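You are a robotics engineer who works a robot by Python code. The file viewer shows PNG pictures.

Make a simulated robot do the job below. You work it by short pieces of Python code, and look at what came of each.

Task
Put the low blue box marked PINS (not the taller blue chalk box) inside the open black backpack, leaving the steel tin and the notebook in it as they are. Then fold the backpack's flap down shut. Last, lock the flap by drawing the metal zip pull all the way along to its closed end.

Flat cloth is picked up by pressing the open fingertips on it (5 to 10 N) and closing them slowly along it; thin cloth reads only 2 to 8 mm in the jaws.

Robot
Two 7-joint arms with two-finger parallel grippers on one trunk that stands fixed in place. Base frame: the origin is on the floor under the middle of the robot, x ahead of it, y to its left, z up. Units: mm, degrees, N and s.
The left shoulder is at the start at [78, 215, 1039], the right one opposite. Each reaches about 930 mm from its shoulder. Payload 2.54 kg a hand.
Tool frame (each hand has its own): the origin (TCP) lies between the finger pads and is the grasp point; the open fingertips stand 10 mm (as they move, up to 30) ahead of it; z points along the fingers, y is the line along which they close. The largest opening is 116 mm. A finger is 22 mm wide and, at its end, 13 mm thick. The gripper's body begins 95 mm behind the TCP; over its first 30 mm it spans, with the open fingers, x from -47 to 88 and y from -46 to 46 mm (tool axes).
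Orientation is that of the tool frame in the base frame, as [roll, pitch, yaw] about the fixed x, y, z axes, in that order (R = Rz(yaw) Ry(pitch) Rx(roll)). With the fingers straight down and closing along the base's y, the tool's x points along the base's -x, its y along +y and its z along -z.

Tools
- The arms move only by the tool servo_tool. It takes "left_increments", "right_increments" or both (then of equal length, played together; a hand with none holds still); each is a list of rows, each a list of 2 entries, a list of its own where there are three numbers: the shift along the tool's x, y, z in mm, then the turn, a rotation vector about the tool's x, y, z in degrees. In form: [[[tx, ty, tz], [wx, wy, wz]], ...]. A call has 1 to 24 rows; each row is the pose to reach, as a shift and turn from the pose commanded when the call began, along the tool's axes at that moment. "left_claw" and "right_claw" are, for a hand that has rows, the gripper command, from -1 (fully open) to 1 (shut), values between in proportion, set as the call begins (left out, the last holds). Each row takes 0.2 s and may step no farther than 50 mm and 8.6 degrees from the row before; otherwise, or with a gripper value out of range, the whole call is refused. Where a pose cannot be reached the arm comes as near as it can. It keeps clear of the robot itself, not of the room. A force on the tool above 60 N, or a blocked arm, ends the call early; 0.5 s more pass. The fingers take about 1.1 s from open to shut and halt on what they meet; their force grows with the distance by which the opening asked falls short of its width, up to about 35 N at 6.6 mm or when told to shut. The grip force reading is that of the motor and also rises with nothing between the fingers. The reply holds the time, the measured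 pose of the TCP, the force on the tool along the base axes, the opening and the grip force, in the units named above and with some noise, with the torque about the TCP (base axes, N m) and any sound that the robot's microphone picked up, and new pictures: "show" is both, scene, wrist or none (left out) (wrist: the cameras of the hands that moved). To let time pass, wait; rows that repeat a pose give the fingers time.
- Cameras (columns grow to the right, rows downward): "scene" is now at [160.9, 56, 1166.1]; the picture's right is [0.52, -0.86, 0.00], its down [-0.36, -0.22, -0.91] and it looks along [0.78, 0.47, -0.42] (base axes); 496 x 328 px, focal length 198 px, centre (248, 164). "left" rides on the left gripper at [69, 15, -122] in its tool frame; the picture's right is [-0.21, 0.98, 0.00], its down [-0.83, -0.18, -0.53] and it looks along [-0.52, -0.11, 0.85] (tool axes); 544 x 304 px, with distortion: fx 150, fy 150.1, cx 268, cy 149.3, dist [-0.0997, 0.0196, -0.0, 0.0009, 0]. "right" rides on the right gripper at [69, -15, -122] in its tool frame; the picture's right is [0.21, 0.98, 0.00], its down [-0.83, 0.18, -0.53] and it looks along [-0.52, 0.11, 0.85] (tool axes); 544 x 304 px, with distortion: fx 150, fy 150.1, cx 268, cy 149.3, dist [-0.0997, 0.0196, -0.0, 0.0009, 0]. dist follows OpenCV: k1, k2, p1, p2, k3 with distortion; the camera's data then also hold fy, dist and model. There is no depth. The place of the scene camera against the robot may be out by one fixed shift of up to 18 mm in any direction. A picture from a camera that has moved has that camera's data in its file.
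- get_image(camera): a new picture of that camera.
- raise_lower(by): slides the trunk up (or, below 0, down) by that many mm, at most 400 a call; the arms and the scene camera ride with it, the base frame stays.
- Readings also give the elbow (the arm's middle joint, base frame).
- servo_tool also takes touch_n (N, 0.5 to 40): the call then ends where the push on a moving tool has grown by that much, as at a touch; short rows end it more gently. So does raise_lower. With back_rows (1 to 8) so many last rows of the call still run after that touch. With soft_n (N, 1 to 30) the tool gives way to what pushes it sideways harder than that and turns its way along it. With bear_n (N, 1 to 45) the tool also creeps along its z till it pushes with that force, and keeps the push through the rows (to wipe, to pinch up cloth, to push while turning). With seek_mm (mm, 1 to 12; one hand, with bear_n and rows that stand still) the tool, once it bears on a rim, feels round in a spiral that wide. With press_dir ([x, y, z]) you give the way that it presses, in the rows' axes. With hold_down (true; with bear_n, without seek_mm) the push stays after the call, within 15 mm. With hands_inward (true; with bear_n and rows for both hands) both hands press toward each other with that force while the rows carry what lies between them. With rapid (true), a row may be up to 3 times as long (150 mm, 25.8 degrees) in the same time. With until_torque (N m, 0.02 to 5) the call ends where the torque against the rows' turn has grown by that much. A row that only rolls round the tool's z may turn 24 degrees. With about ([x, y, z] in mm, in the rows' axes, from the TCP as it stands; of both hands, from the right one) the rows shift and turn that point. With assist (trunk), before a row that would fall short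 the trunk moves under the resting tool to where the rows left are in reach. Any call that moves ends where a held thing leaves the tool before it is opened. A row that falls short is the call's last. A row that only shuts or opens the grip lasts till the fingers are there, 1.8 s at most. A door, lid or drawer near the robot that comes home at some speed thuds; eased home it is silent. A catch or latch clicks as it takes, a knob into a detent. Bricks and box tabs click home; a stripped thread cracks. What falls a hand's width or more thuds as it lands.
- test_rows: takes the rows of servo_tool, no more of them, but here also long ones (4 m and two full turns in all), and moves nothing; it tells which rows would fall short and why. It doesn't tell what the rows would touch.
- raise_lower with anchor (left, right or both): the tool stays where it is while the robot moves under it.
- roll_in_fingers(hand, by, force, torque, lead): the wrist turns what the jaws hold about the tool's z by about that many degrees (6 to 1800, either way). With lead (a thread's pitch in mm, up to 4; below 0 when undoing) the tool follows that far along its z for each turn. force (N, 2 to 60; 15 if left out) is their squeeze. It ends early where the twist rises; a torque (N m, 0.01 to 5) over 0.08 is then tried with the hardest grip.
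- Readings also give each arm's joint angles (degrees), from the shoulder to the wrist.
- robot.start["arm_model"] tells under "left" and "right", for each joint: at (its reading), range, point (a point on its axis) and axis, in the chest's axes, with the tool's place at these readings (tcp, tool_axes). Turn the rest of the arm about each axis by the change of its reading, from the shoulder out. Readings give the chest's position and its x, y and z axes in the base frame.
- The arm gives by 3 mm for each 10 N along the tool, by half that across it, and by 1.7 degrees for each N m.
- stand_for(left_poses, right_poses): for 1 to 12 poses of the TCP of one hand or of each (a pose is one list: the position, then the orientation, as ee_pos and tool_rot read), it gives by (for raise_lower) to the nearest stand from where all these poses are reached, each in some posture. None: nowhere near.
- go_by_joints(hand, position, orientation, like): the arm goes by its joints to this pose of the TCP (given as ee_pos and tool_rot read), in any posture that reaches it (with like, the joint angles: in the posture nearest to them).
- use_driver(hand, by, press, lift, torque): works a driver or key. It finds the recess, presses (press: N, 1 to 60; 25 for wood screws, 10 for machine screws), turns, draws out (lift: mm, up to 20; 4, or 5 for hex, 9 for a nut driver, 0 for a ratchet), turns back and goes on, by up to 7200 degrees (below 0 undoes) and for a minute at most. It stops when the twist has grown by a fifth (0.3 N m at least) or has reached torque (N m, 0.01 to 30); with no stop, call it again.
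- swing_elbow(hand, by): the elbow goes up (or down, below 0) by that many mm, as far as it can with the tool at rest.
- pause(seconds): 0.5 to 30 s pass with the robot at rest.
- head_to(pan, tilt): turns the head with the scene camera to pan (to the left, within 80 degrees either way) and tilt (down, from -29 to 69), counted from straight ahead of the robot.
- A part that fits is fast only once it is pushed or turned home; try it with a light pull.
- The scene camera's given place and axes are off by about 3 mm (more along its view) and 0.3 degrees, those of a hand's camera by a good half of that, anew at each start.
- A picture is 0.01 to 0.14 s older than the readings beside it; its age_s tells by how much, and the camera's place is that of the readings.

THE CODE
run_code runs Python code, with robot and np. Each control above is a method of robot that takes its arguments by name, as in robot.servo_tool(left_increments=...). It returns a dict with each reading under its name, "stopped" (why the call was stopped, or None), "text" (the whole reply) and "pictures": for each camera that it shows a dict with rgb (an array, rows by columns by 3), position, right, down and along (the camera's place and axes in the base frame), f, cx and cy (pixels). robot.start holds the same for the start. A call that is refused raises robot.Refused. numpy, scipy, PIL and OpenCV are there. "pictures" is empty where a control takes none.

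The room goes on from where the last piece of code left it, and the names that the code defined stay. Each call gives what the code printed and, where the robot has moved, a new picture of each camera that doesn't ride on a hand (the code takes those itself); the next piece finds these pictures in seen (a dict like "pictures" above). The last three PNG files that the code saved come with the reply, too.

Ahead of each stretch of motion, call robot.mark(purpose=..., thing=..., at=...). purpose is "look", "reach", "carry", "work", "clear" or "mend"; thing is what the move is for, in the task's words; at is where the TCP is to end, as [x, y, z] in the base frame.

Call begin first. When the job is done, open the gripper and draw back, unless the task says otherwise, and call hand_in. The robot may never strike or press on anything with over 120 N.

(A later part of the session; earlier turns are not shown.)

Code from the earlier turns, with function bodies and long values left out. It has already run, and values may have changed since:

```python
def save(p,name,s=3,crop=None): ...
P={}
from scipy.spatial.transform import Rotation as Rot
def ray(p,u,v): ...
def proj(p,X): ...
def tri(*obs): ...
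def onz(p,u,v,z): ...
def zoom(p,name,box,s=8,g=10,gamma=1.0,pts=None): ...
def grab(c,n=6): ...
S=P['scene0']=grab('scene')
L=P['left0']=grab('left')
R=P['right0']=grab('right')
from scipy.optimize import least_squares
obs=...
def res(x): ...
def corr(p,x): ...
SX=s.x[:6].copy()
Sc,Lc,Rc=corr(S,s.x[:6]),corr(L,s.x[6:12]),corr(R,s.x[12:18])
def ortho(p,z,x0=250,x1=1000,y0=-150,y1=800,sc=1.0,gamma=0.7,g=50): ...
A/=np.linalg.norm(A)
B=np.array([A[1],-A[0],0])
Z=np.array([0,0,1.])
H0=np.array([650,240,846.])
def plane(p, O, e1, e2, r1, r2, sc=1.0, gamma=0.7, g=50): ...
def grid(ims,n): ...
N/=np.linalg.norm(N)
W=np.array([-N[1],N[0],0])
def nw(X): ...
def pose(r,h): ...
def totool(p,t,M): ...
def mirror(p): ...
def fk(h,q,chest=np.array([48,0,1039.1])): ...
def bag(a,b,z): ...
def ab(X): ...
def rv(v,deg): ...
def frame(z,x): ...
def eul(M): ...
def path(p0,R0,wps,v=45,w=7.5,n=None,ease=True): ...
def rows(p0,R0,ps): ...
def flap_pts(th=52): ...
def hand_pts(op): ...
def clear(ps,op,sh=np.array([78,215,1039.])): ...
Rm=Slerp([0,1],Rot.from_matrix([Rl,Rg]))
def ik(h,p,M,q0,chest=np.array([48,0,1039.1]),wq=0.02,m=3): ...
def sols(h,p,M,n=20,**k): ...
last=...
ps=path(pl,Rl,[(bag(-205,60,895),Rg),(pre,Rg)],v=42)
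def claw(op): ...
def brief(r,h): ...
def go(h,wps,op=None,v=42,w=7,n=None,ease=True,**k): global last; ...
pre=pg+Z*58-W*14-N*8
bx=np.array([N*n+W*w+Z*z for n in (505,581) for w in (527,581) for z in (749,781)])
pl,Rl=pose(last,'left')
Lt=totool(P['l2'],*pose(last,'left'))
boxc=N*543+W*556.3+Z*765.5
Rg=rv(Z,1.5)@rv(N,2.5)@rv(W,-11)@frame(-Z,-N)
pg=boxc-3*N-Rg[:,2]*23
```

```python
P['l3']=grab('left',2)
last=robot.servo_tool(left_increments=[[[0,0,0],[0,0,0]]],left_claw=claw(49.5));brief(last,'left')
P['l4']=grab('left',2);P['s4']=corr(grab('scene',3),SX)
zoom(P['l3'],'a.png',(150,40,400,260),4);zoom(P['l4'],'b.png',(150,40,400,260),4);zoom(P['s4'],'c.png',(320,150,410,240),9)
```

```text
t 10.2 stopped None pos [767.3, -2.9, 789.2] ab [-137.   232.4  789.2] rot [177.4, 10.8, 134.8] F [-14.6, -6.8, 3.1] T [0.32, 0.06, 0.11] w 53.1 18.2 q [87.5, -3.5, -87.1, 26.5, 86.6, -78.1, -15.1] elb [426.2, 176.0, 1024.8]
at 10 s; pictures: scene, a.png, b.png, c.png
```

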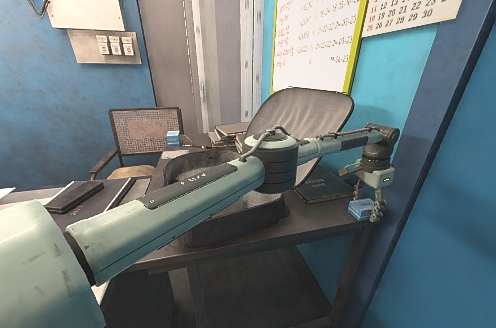

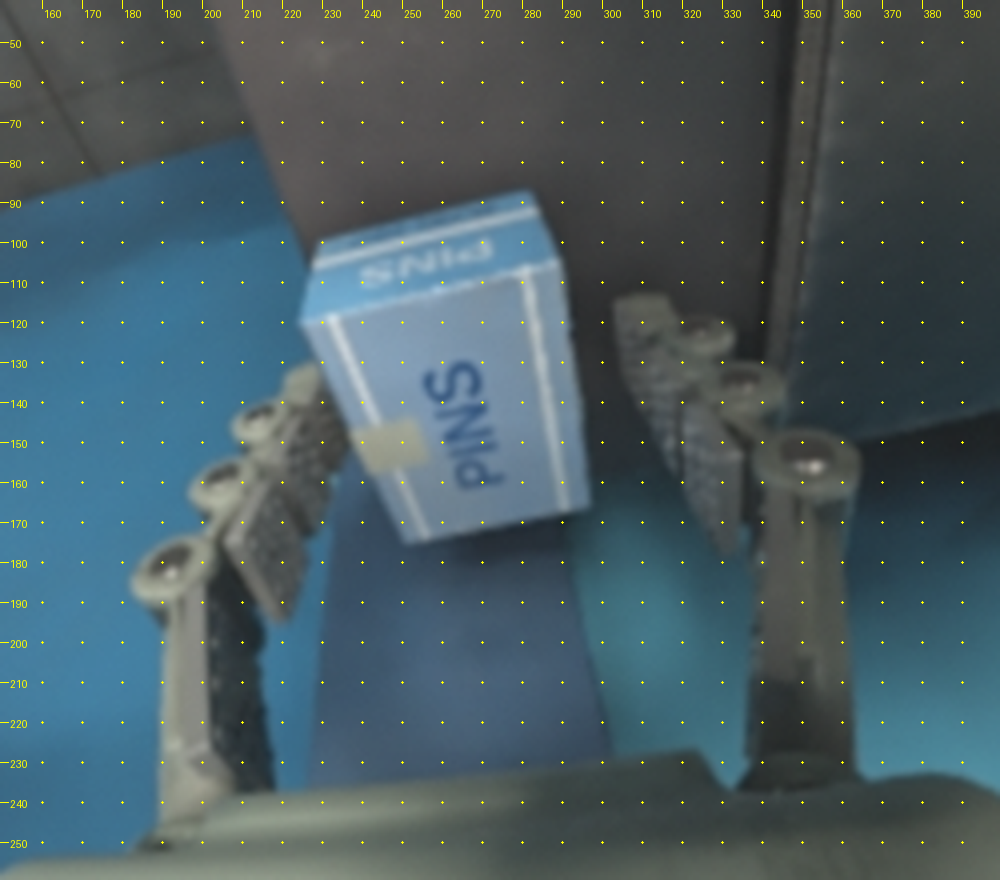

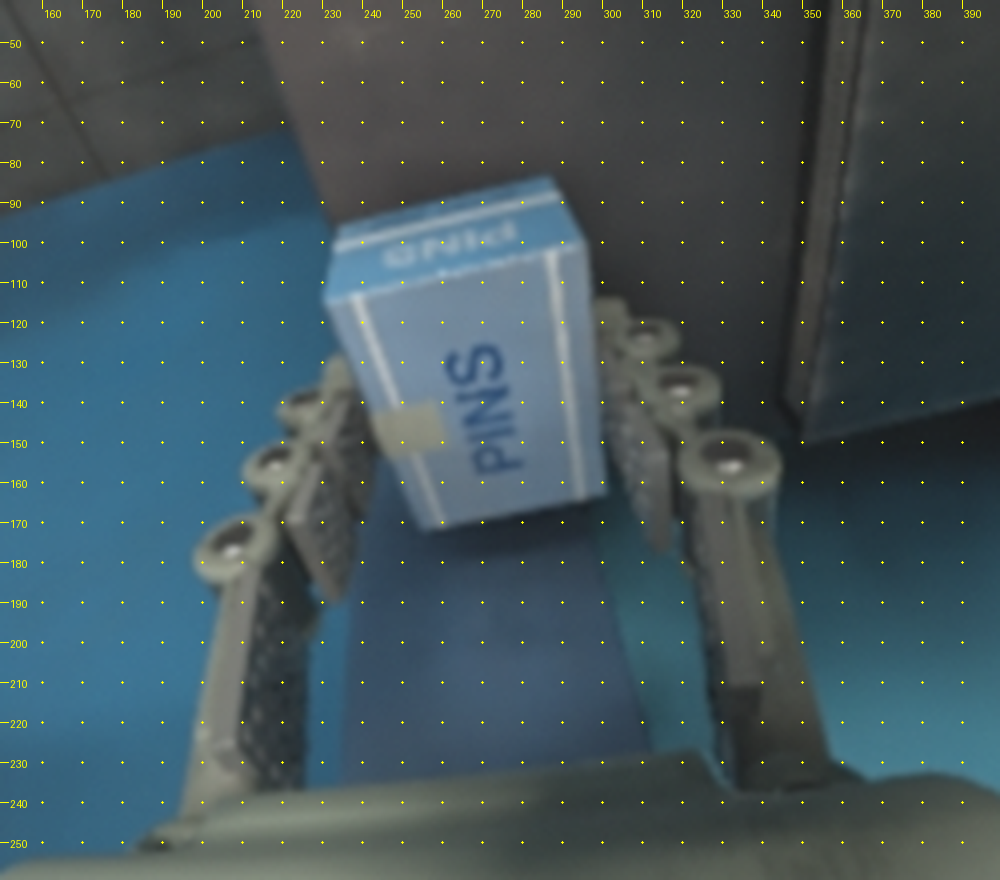

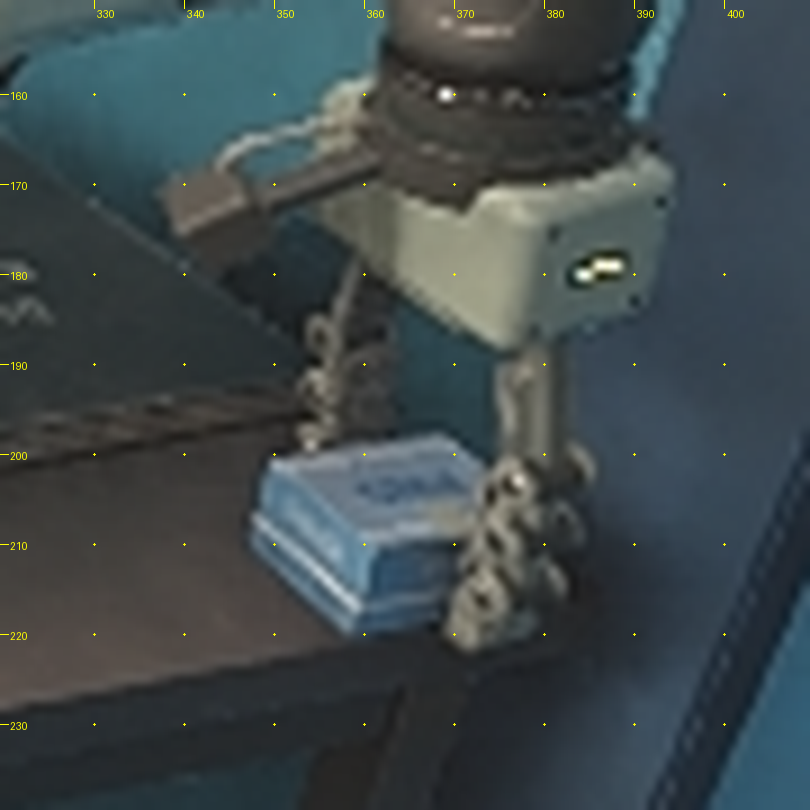

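```python
print(last['text'])
l1,l2,l3,l4=[P[k] for k in('l1','l2','l3','l4')]
c2=[(249.5,99.7),(295.3,88),(301.5,137.5),(265.3,146.3),(249.3,88),(288.7,77.3)]
c3=[(224.3,119.3),(289.7,103.7),(297.3,166),(250.7,175.5),(229,100),(282.5,87)]
c4=[(230.3,114.5),(296,100),(301.3,162.7),(255,172),(234,96),(287.5,83.3)]
cs=[(361,209),(348.5,199.7),(368,196.5),(380.5,205.5),(358.5,219.5),(346.5,208.7)]
for a,b,c,d in zip(c2,c3,cs,c4):
    X,e=tri((l2,*a),(l3,*b),(Sc,*c));X2,e2=tri((l2,*a),(l3,*b));print(nw(X),e,nw(X2),e2,'now',nw(onz(l4,*d,X[2])))
print(nw(onz(l3,213,65,749)),nw(onz(l4,220,65,749)))
pl,Rl=pose(last,'left');print(nw(pl))
zoom(P['s4'],'c.png',(340,180,400,235),16,g=5,pts=np.vstack([pl]+[pl+Rl@np.array([x,-27,z]) for x in (-11,11) for z in (10,20,30)]))
```

```text
t: 10.2
left_ee_pos: [767.3, -2.9, 789.2]
left_tool_rot: [177.4, 10.8, 134.8]
left_force: [-14.6, -6.8, 3.1]
left_mean force: [-8.73, -3.64, 1.75]
left_ft_torque: [0.32, 0.06, 0.11]
left_grip_width: 53.1
left_grip_force: 18.2
left_joint angles: [87.5, -3.5, -87.1, 26.5, 86.6, -78.1, -15.1]
left_elbow: [426.2, 176.0, 1024.8]
right_ee_pos: [327.8, 52.0, 1249.1]
right_tool_rot: [-180.0, 0.2, -179.9]
right_force: [-0.7, 0.8, -0.2]
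right_mean force: [-0.19, 0.03, -0.06]
right_ft_torque: [-0.02, 0.0, 0.01]
right_grip_width: 116.2
right_grip_force: 0.0
right_joint angles: [144.6, 7.9, -80.9, 73.4, -37.8, 115.1, -97.4]
right_elbow: [278.6, -245.9, 1326.1]
left joints allow a turn about the tool's z of: [150.0, -180.0]
trunk travel left (down, up): [-276.0, 13.0]
chest position: [46.6, -0.5, 1039.4]
chest axes: [[1.0, 0.0, 0.0017], [0.0, 1.0, 0.0005], [-0.0017, -0.0005, 1.0]]
head pan, tilt: [31.0, 24.9]
[504.3 526.8 783.9] [1.8, 1.2, 2.0] [499.5 529.2 792. ] [0.7, 0.7] now [502.4 524.1 783.9]
[505.6 581.8 778.9] [1.9, 1.3, 2.4] [502.3 581.6 783.7] [1.1, 1.1] now [505.  579.2 778.9]
[584.8 584.7 777.5] [2.4, 1.8, 0.8] [570.5 582.4 791.2] [0.9, 0.9] now [586.1 580.1 777.5]
[579.3 529.2 783.4] [1.2, 1.7, 1.1] [571.4 530.9 791.8] [0.6, 0.6] now [579.6 524.9 783.4]
[504.7 525.9 745.4] [2.4, 1.3, 2.8] [498.  529.5 760.1] [0.4, 0.4] now [502.5 523.6 745.4]
[504.  580.8 744.9] [2.7, 1.5, 3.9] [495.6 579.3 763.5] [0.6, 0.6] now [502.3 578.7 744.9]
[468.1 523.8 749. ] [471.  521.8 749. ]
[537.7 547.4 789.2]
at 10 s; pictures: c.png
```

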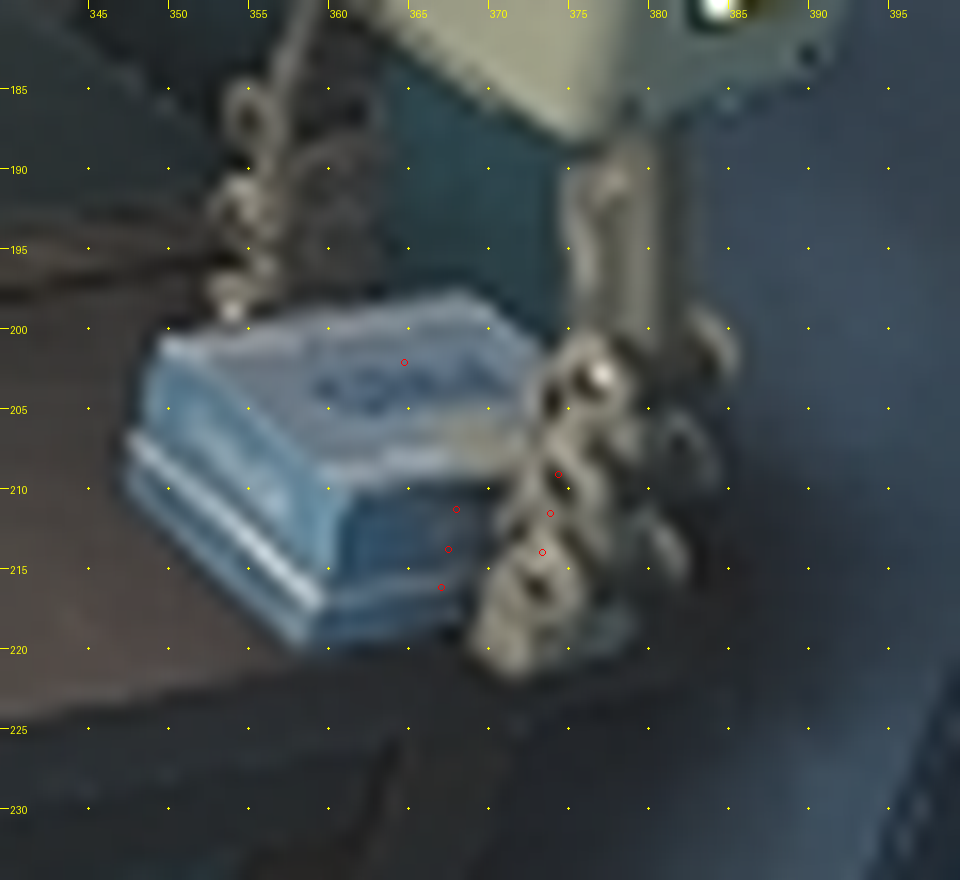

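```python
robot.mark(purpose='carry',thing='low blue box marked PINS',at=bag(4,-62,797).tolist())
ps=[(pg+Z*z-W*w-N*n,Rg) for z,w,n in [(2,2,0),(5,3,0),(9,4,1),(18,5,2),(34,9,5),(50,15,9)]]
last=robot.servo_tool(left_increments=rows(pg,Rg,ps),left_claw=claw(46));brief(last,'left')
P['l5']=grab('left',2);P['s5']=corr(grab('scene',3),SX)
zoom(P['l5'],'b.png',(150,40,400,260),4);zoom(P['s5'],'c.png',(320,130,410,240),9)
```

```text
t 11.9 stopped None pos [756.1, -0.7, 838.1] ab [-141.4  221.8  838.1] rot [177.3, 11.0, 135.5] F [0.8, 0.0, -0.7] T [-0.03, 0.0, -0.03] w 50.1 16.9 q [91.0, 1.6, -85.3, 37.4, 85.9, -82.3, -8.5] elb [425.8, 205.1, 1048.3]
at 12 s; pictures: scene, b.png, c.png
```

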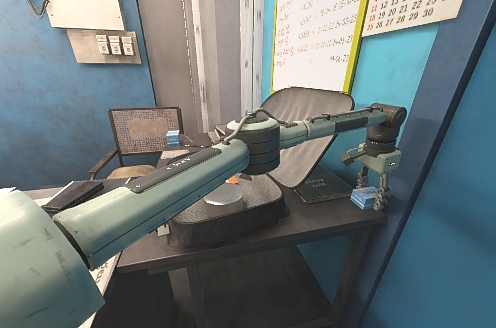

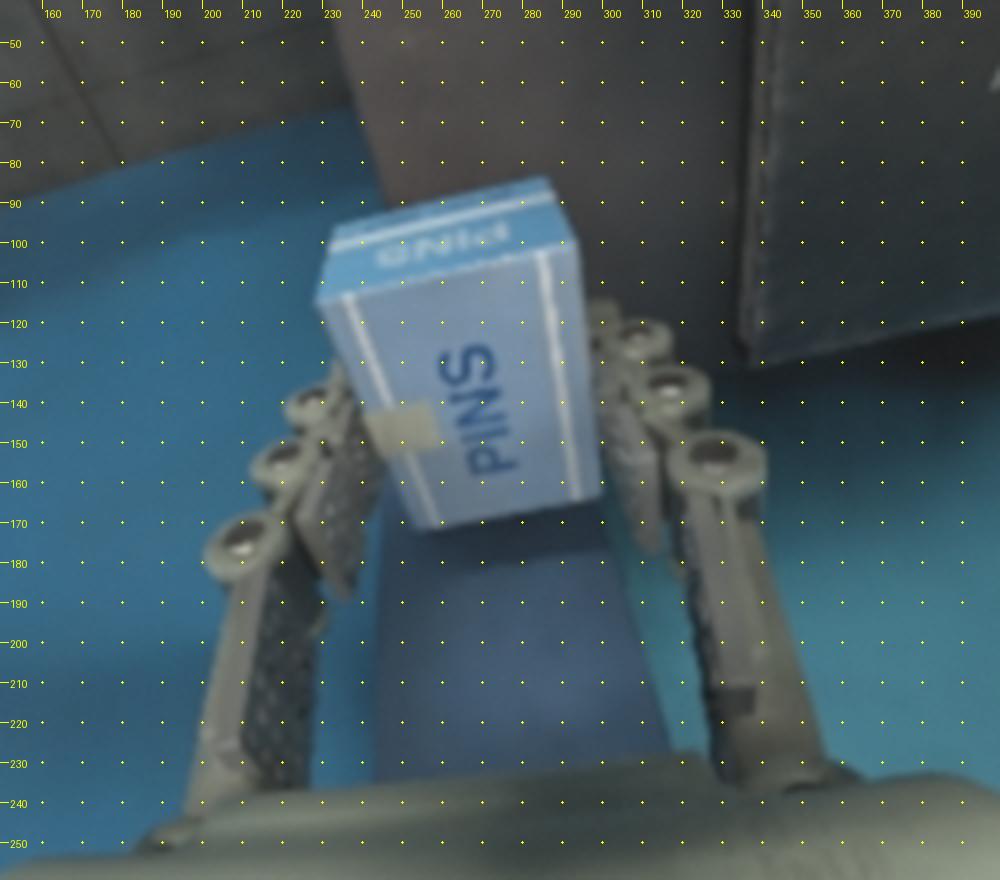

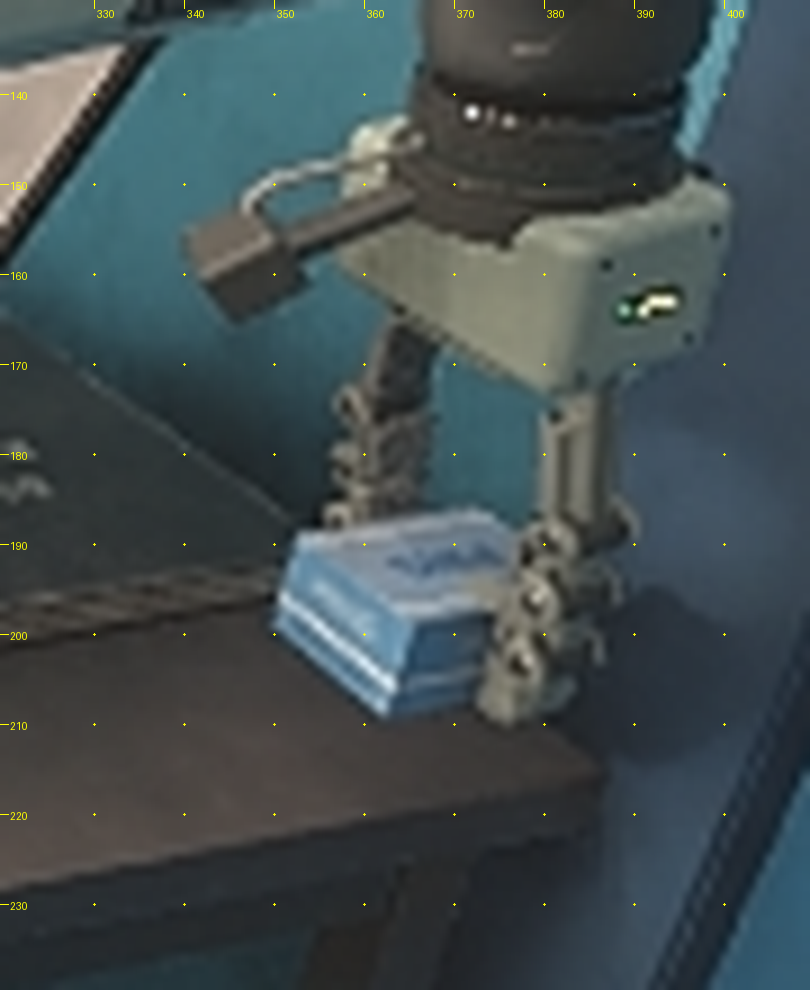

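```python
Rp=rv(Z,-1)@rv(N,0.5)@rv(W,-11)@frame(-Z,-N)
go('left',[(bag(-190,130,880),Rg),(bag(-175,10,915),Rp),(bag(-100,-60,920),Rp),(bag(-2,-68,915),Rp)],v=38)
P['l6']=grab('left',3);P['s6']=corr(grab('scene',3),SX);P['r6']=grab('right',3)
save(P['l6'],'a.png');save(P['r6'],'b.png');save(P['s6'],'c.png')
```

```text
t 15.0 stopped None pos [592.7, 276.8, 913.7] ab [ -1.2 -68.1 913.7] rot [179.7, 10.8, 133.1] F [-0.2, 0.5, -0.6] T [0.0, -0.01, 0.01] w 50.1 16.8 q [95.4, 55.8, -80.1, 93.0, 95.1, -93.4, -8.7] elb [290.4, 492.8, 1061.3]
at 15 s; pictures: scene, a.png, b.png, c.png
```

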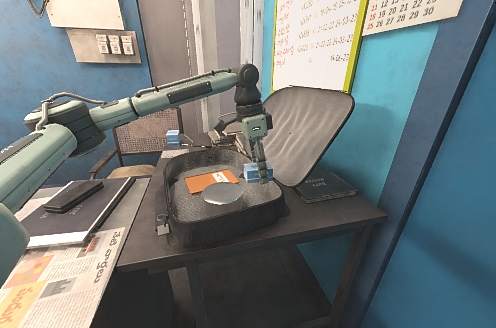

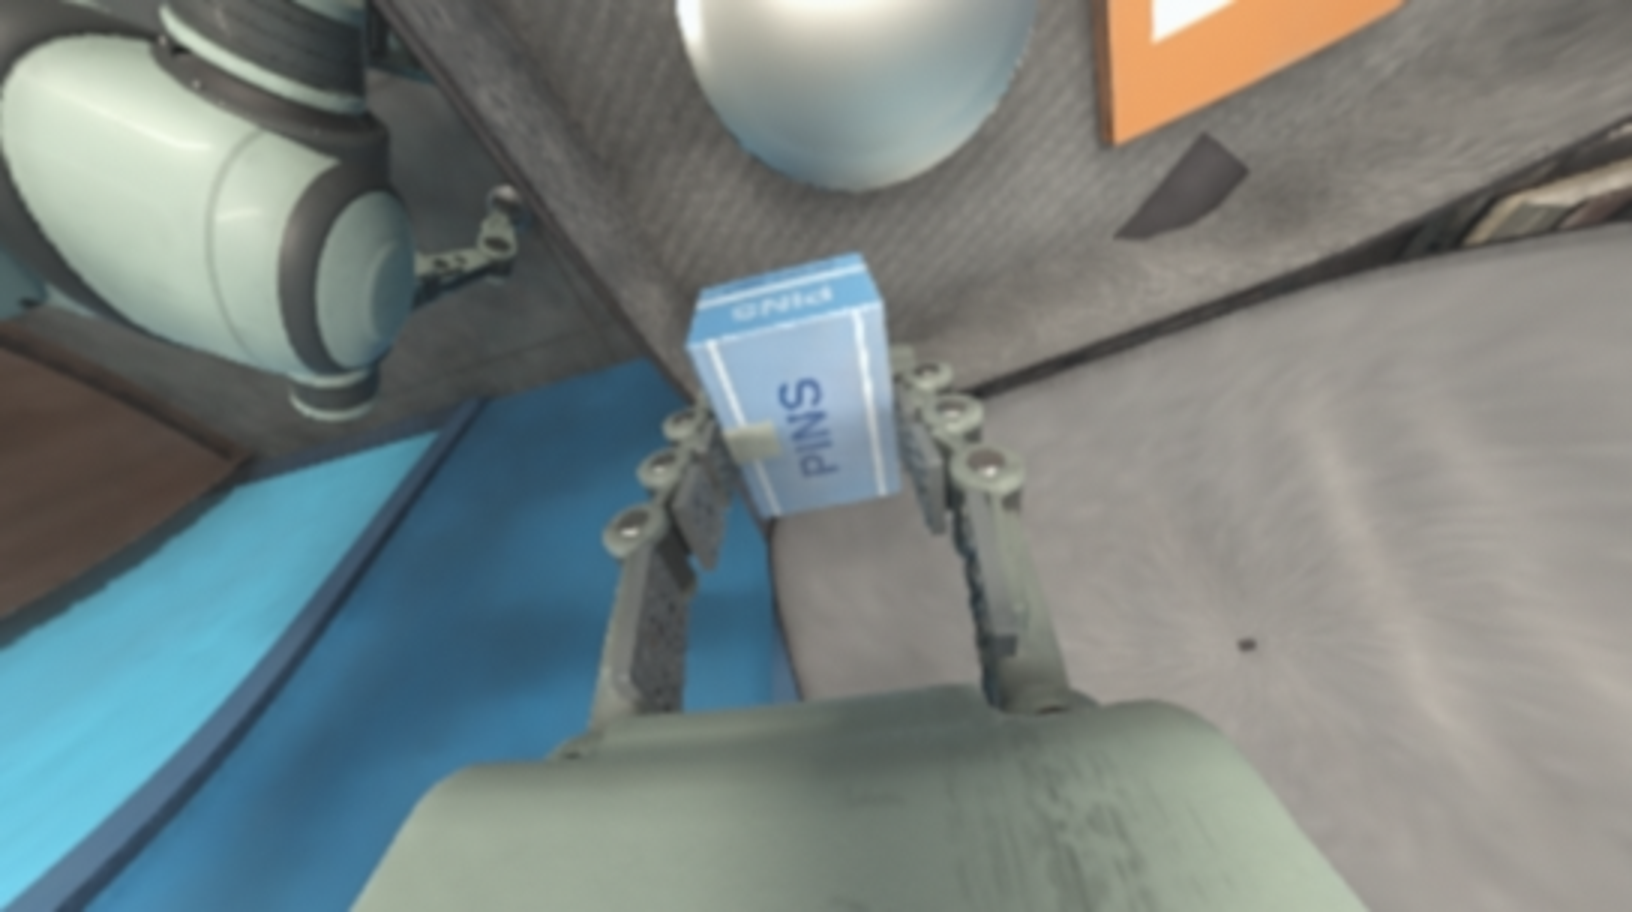

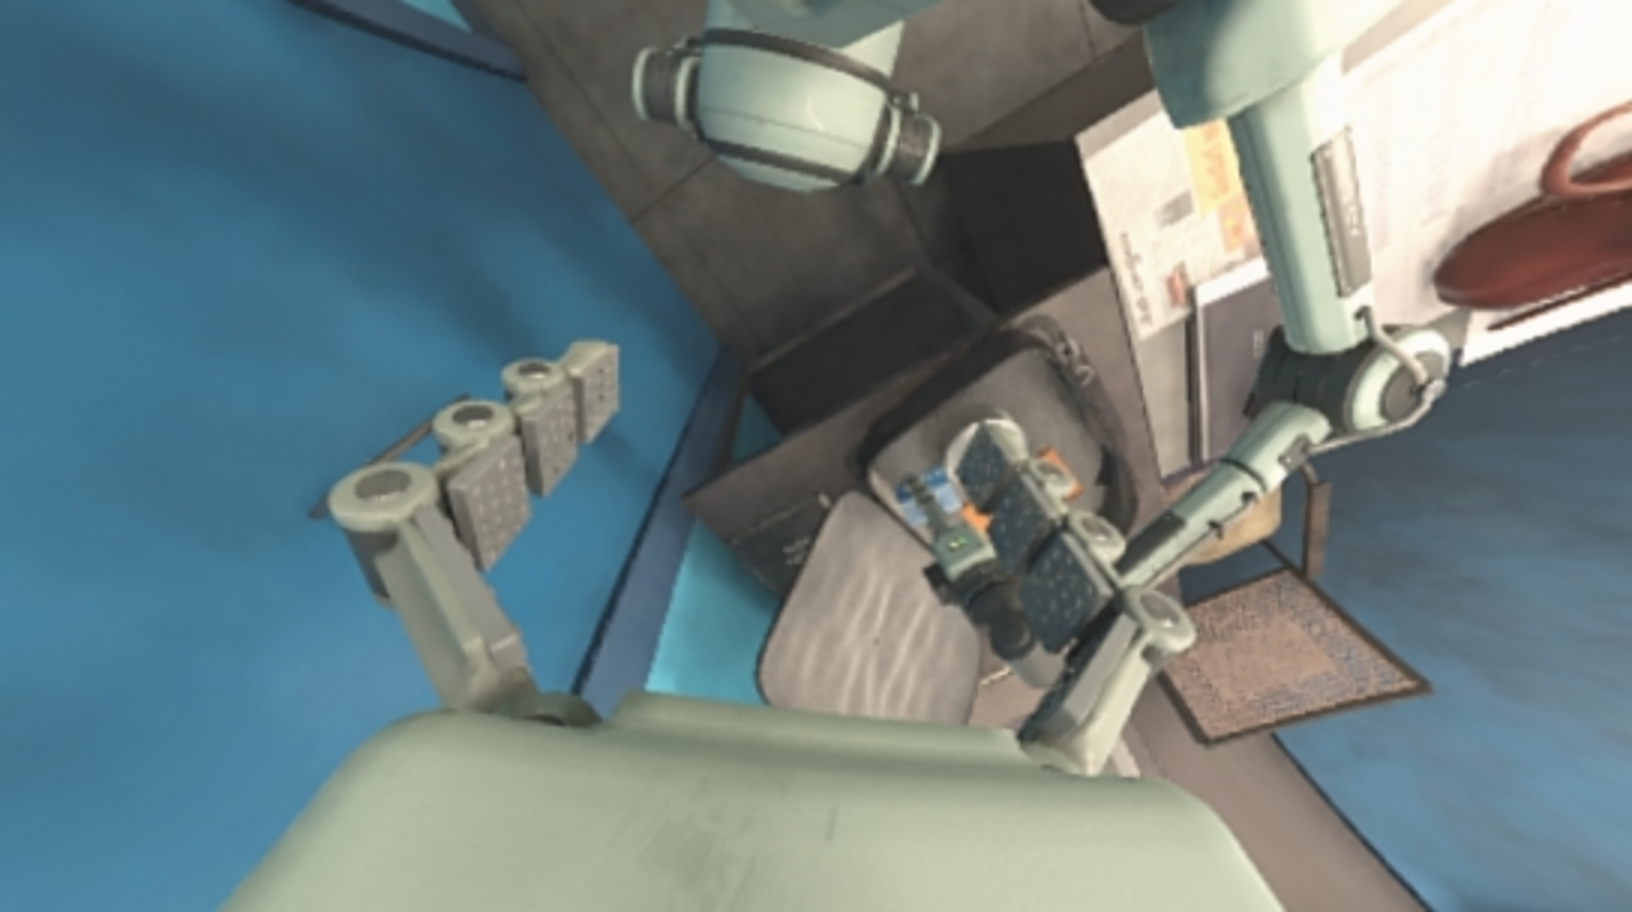

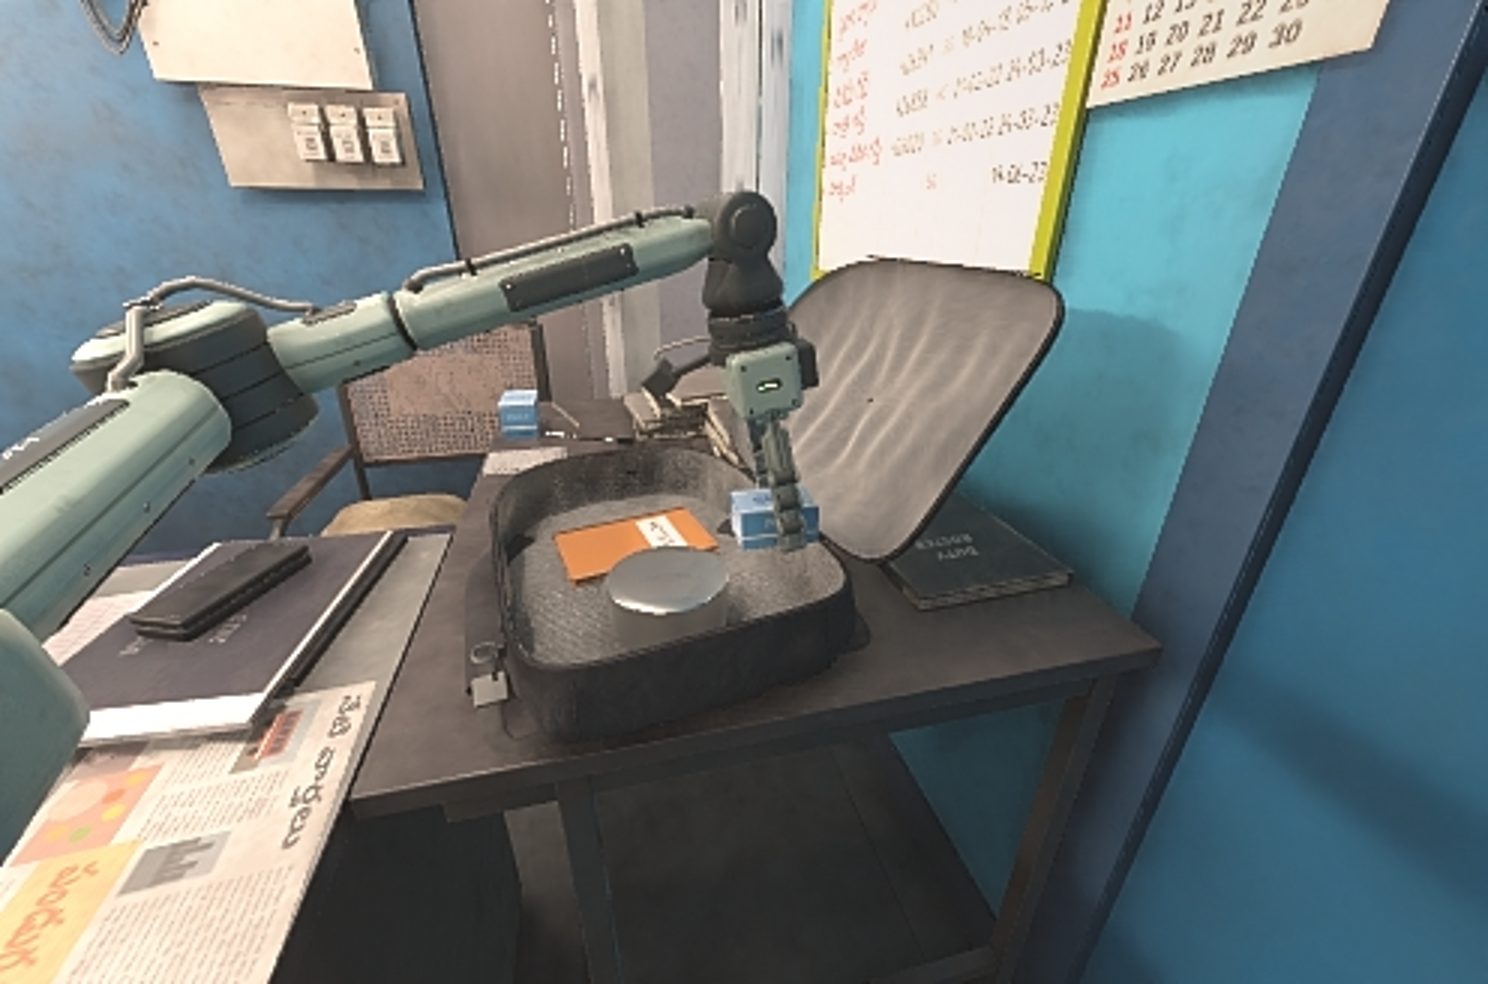

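```python
l6=P['l6'];S6=grab('scene',4)
zoom(l6,'a.png',(210,0,470,230),6);zoom(l1,'b.png',(280,0,500,200),6);zoom(S6,'c.png',(205,105,290,200),12,g=5)
```

```text
at 15 s; pictures: a.png, b.png, c.png
```

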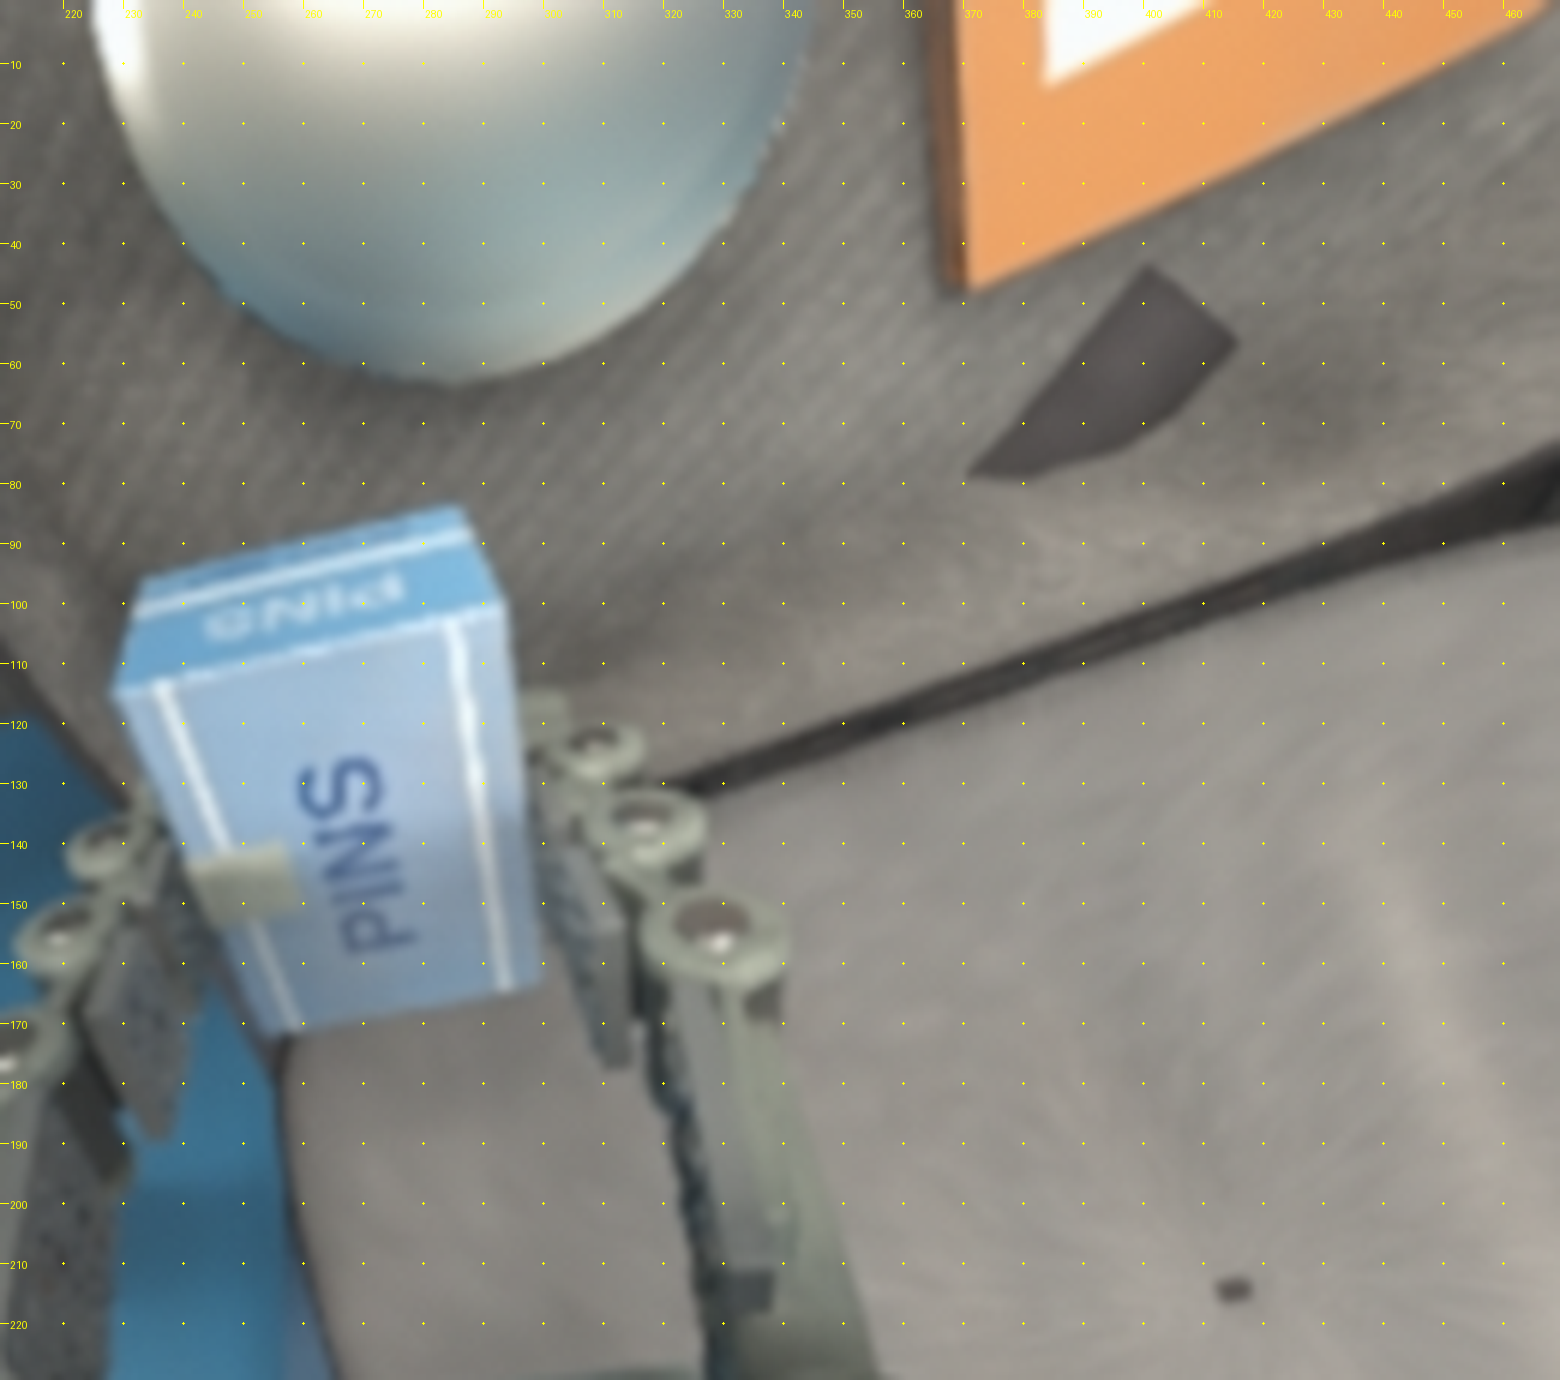

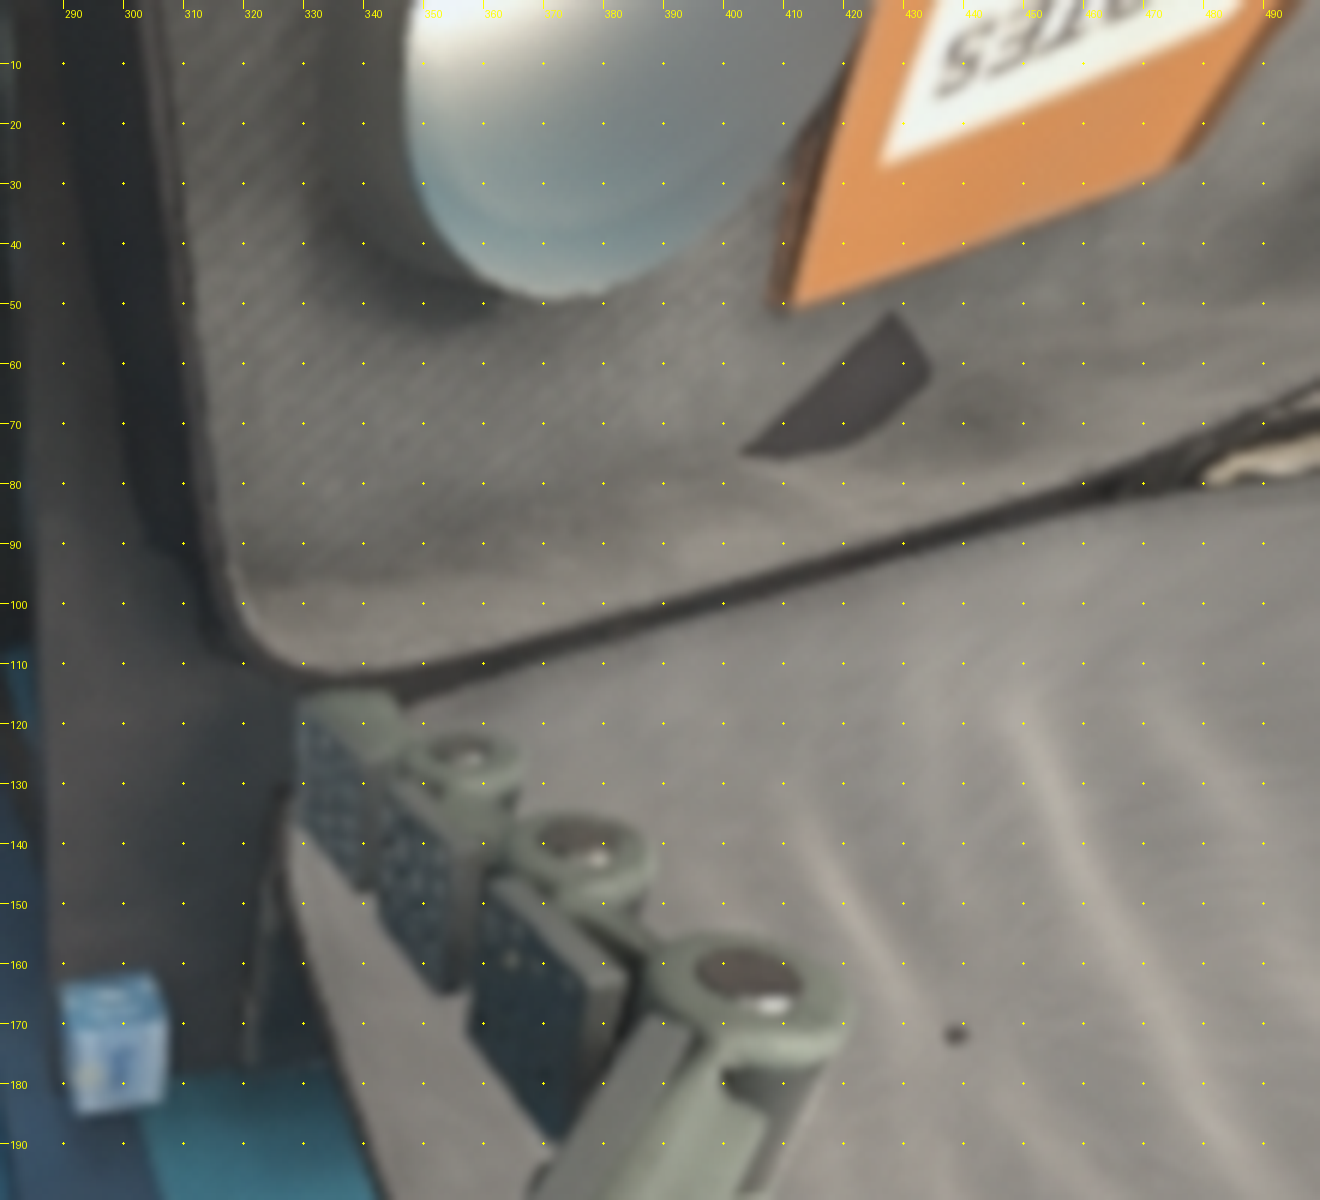

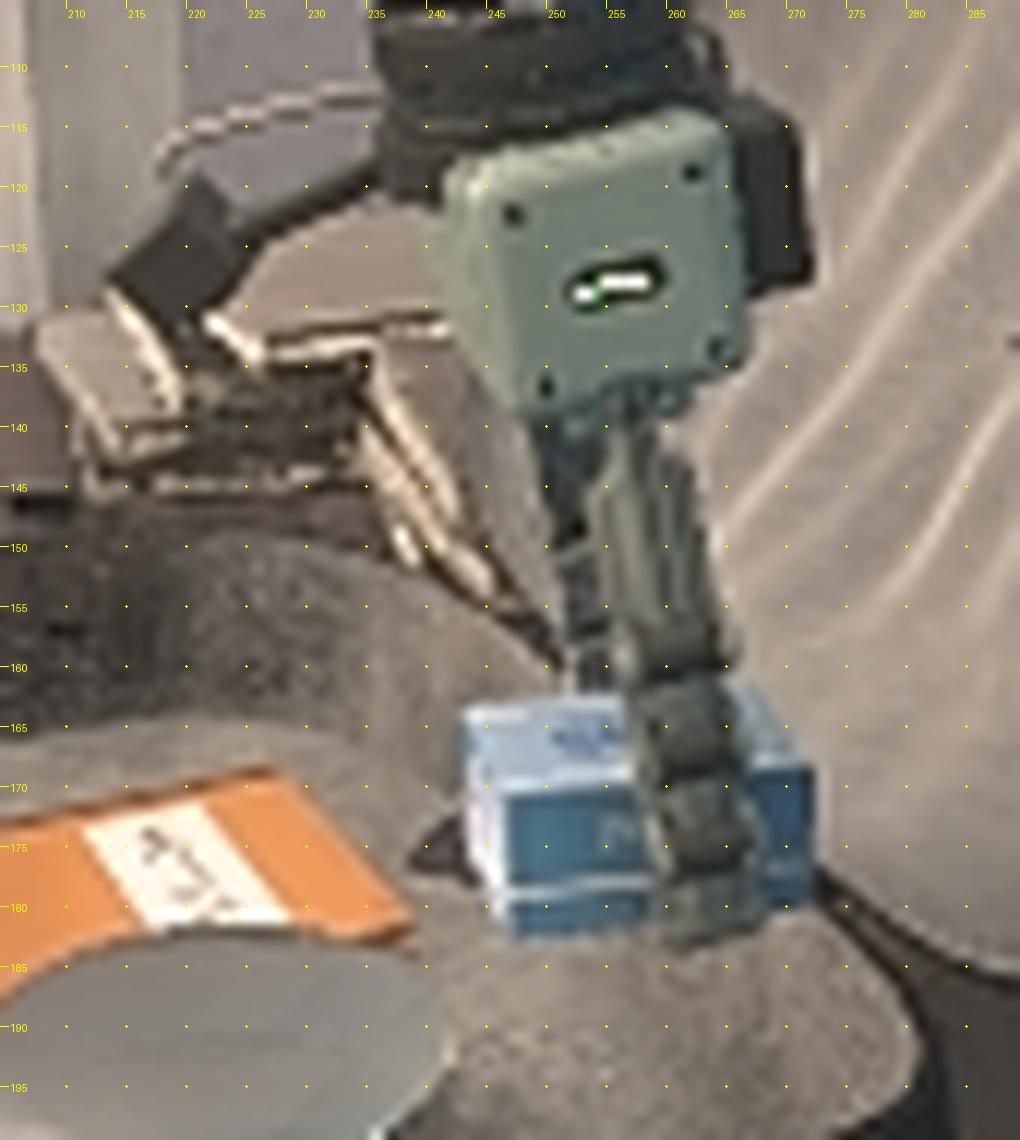

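```python
obs2=[list(o) for o in obs]
obs2[2]+=[(l1,474.5,27.5)]
obs2[3]+=[(l1,411,51),(l6,371,48.5)]
obs2[4]+=[(l1,438.7,171.8),(l6,415,214.5)]
obs2[7]+=[(l2,*c2[0]),(l3,*c3[0])];obs2[10]+=[(l2,*c2[1]),(l3,*c3[1])];obs2[9]+=[(l2,*c2[2]),(l3,*c3[2]),(l1,306.7,183.3)];obs2[8]+=[(l2,*c2[3]),(l3,*c3[3]),(l1,292,185.2)];obs2[11]+=[(l2,*c2[4]),(l3,*c3[4]),(l1,289.7,163.7)]
obs2+=[[(l2,*c2[5]),(l3,*c3[5]),(S,346.5,208.7),(l1,305,161.7)],
 [(l6,400.7,43.3),(l1,428,51.2),(S,238.3,177),(L,289.5,155)],[(l6,370.3,78.5),(l1,402.5,75),(S,251.7,180.5),(L,278.7,158.5),(R,311,175.3)],
 [(l6,227.7,114.7),(S6,246.5,170.3)],[(l6,293.7,100),(S6,243,163.5)],[(l6,253.3,172.5),(S6,272.3,168.2)],[(l6,233,96),(S6,246.5,183)]]
camid={id(S):0,id(S6):0,id(R):2}
def corr2(p,x,scene=False):
    q=dict(p);C=np.stack([p['right'],p['down'],p['along']],1)
    q['position']=p['position']+(x[:3] if scene else C@x[:3])
    C2=C@Rot.from_rotvec(np.radians(x[3:6])).as_matrix()
    q['right'],q['down'],q['along']=C2.T
    return q
def res(x):
    out=[];cache={}
    for i,o in enumerate(obs2):
        for p,u,v in o:
            k=camid.get(id(p),1)
            if id(p) not in cache: cache[id(p)]=corr2(p,x[6*k:6*k+6],k==0)
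            out+=list((proj(cache[id(p)],x[18+3*i:21+3*i])[0]-[u,v])/0.5)
    out+=list(x[:18]/np.repeat([10,0.3,2,0.2,2,0.2],3))
    return np.array(out)
s=least_squares(res,np.r_[np.zeros(18),np.concatenate([tri(*o)[0] for o in obs2])],loss='soft_l1')
print(np.round(s.x[:18],2).tolist());XX=s.x[18:].reshape(-1,3);print(np.c_[XX,ab(XX)],np.std(s.fun))
CX={'scene':s.x[:6],'left':s.x[6:12],'right':s.x[12:18]}
def C(p,c): return corr2(p,CX[c],c=='scene')
def G(c,n=3): return C(grab(c,n),c)
grid([plane(p,H0*[1,1,0]+Z*z,-A,B,(-200,120),(-260,30),sc=1.5,g=20) for z in (852,818) for p in (C(S,'scene'),C(L,'left'),C(l1,'left'),C(l6,'left'))],4).save('a.png')
```

```text
[0.92, -5.6, -10.82, -0.13, 0.11, 0.04, -2.59, 3.75, 0.68, 0.01, -0.08, -0.06, 1.13, 2.38, 1.41, -0.21, 0.09, 0.06]
[[ 537.1  499.   786.2  152.8 -237.6  786.2]
 [ 601.   600.8  785.4  273.  -240.9  785.4]
 [ 752.2  502.5  786.2  275.1  -60.7  786.2]
 [ 691.8  406.5  785.3  161.7  -57.6  785.3]
 [ 846.6  283.2  948.9  145.1  139.6  948.9]
 [ 414.7  485.7  782.9   73.8 -332.1  782.9]
 [ 387.7  446.9  777.    26.5 -333.   777. ]
 [ 726.5    8.2  794.8 -150.4  192.2  794.8]
 [ 777.7  -42.2  794.1 -163.9  262.8  794.1]
 [ 814.6   -7.   792.5 -114.1  274.   792.5]
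 [ 762.3   43.7  792.8 -101.   202.4  792.8]
 [ 726.4    6.9  757.4 -151.6  192.9  757.4]
 [ 775.3  -64.2  767.7 -183.5  273.1  767.7]
 [ 269.6  455.   763.6  -32.3 -435.7  763.6]
 [ 260.1  577.6  781.1   64.5 -511.7  781.1]
 [ 499.7  781.2  788.1  366.9 -425.4  788.1]
 [ 372.9  927.8  792.8  418.4 -612.1  792.8]
 [ 348.7  561.2  763.1  100.  -428.9  763.1]
 [ 213.6  496.5  768.3  -28.8 -505.3  768.3]
 [ 212.   610.1  764.7   64.8 -569.8  764.7]
 [ 762.    44.   758.8 -100.9  201.9  758.8]
 [ 731.5  439.1  776.9  210.8  -42.7  776.9]
 [ 739.   380.6  773.6  166.3   -3.9  773.6]
 [ 549.2  287.2  922.8  -16.7 -110.   922.8]
 [ 586.   320.1  920.1   31.1  -97.6  920.1]
 [ 597.   235.7  922.4  -33.   -41.7  922.4]
 [ 548.7  285.8  886.2  -18.1 -109.6  886.2]] 0.6797117149038415
at 15 s; pictures: a.png
```

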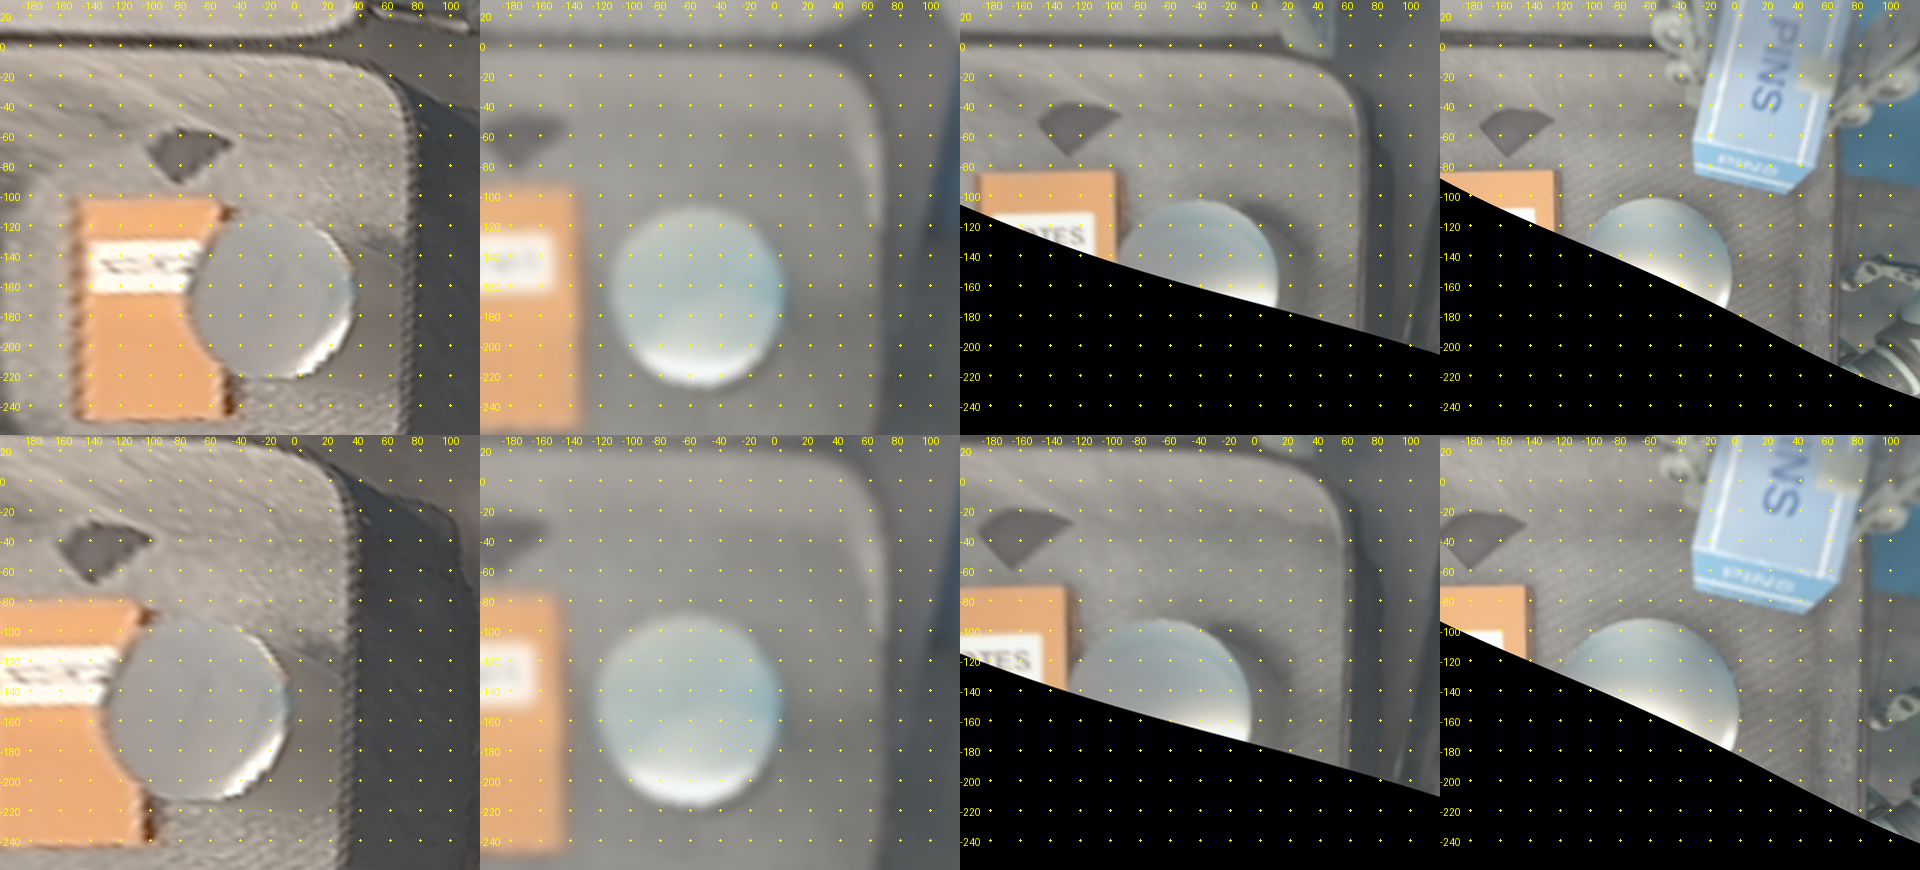

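```python
robot.mark(purpose='carry',thing='low blue box marked PINS',at=bag(3,-57,802).tolist())
go('left',[(bag(3,-57,885),Rp),(bag(3,-57,815),Rp)],n=7)
if np.linalg.norm(last['left_force'])<3:
    go('left',[(bag(3,-57,793),Rp)],n=8,ease=False,touch_n=2.5)
P['l7']=G('left');save(P['l7'],'a.png')
```

```text
t 17.0 stopped None pos [605.1, 276.1, 816.6] ab [  5.1 -57.4 816.6] rot [179.4, 11.5, 133.1] F [-1.1, 5.5, 2.1] T [-0.13, 0.01, -0.03] w 49.4 16.0 q [86.2, 56.4, -83.5, 93.6, 89.5, -82.1, -10.0] elb [287.0, 495.8, 1029.5]
at 17 s; pictures: scene, a.png
```

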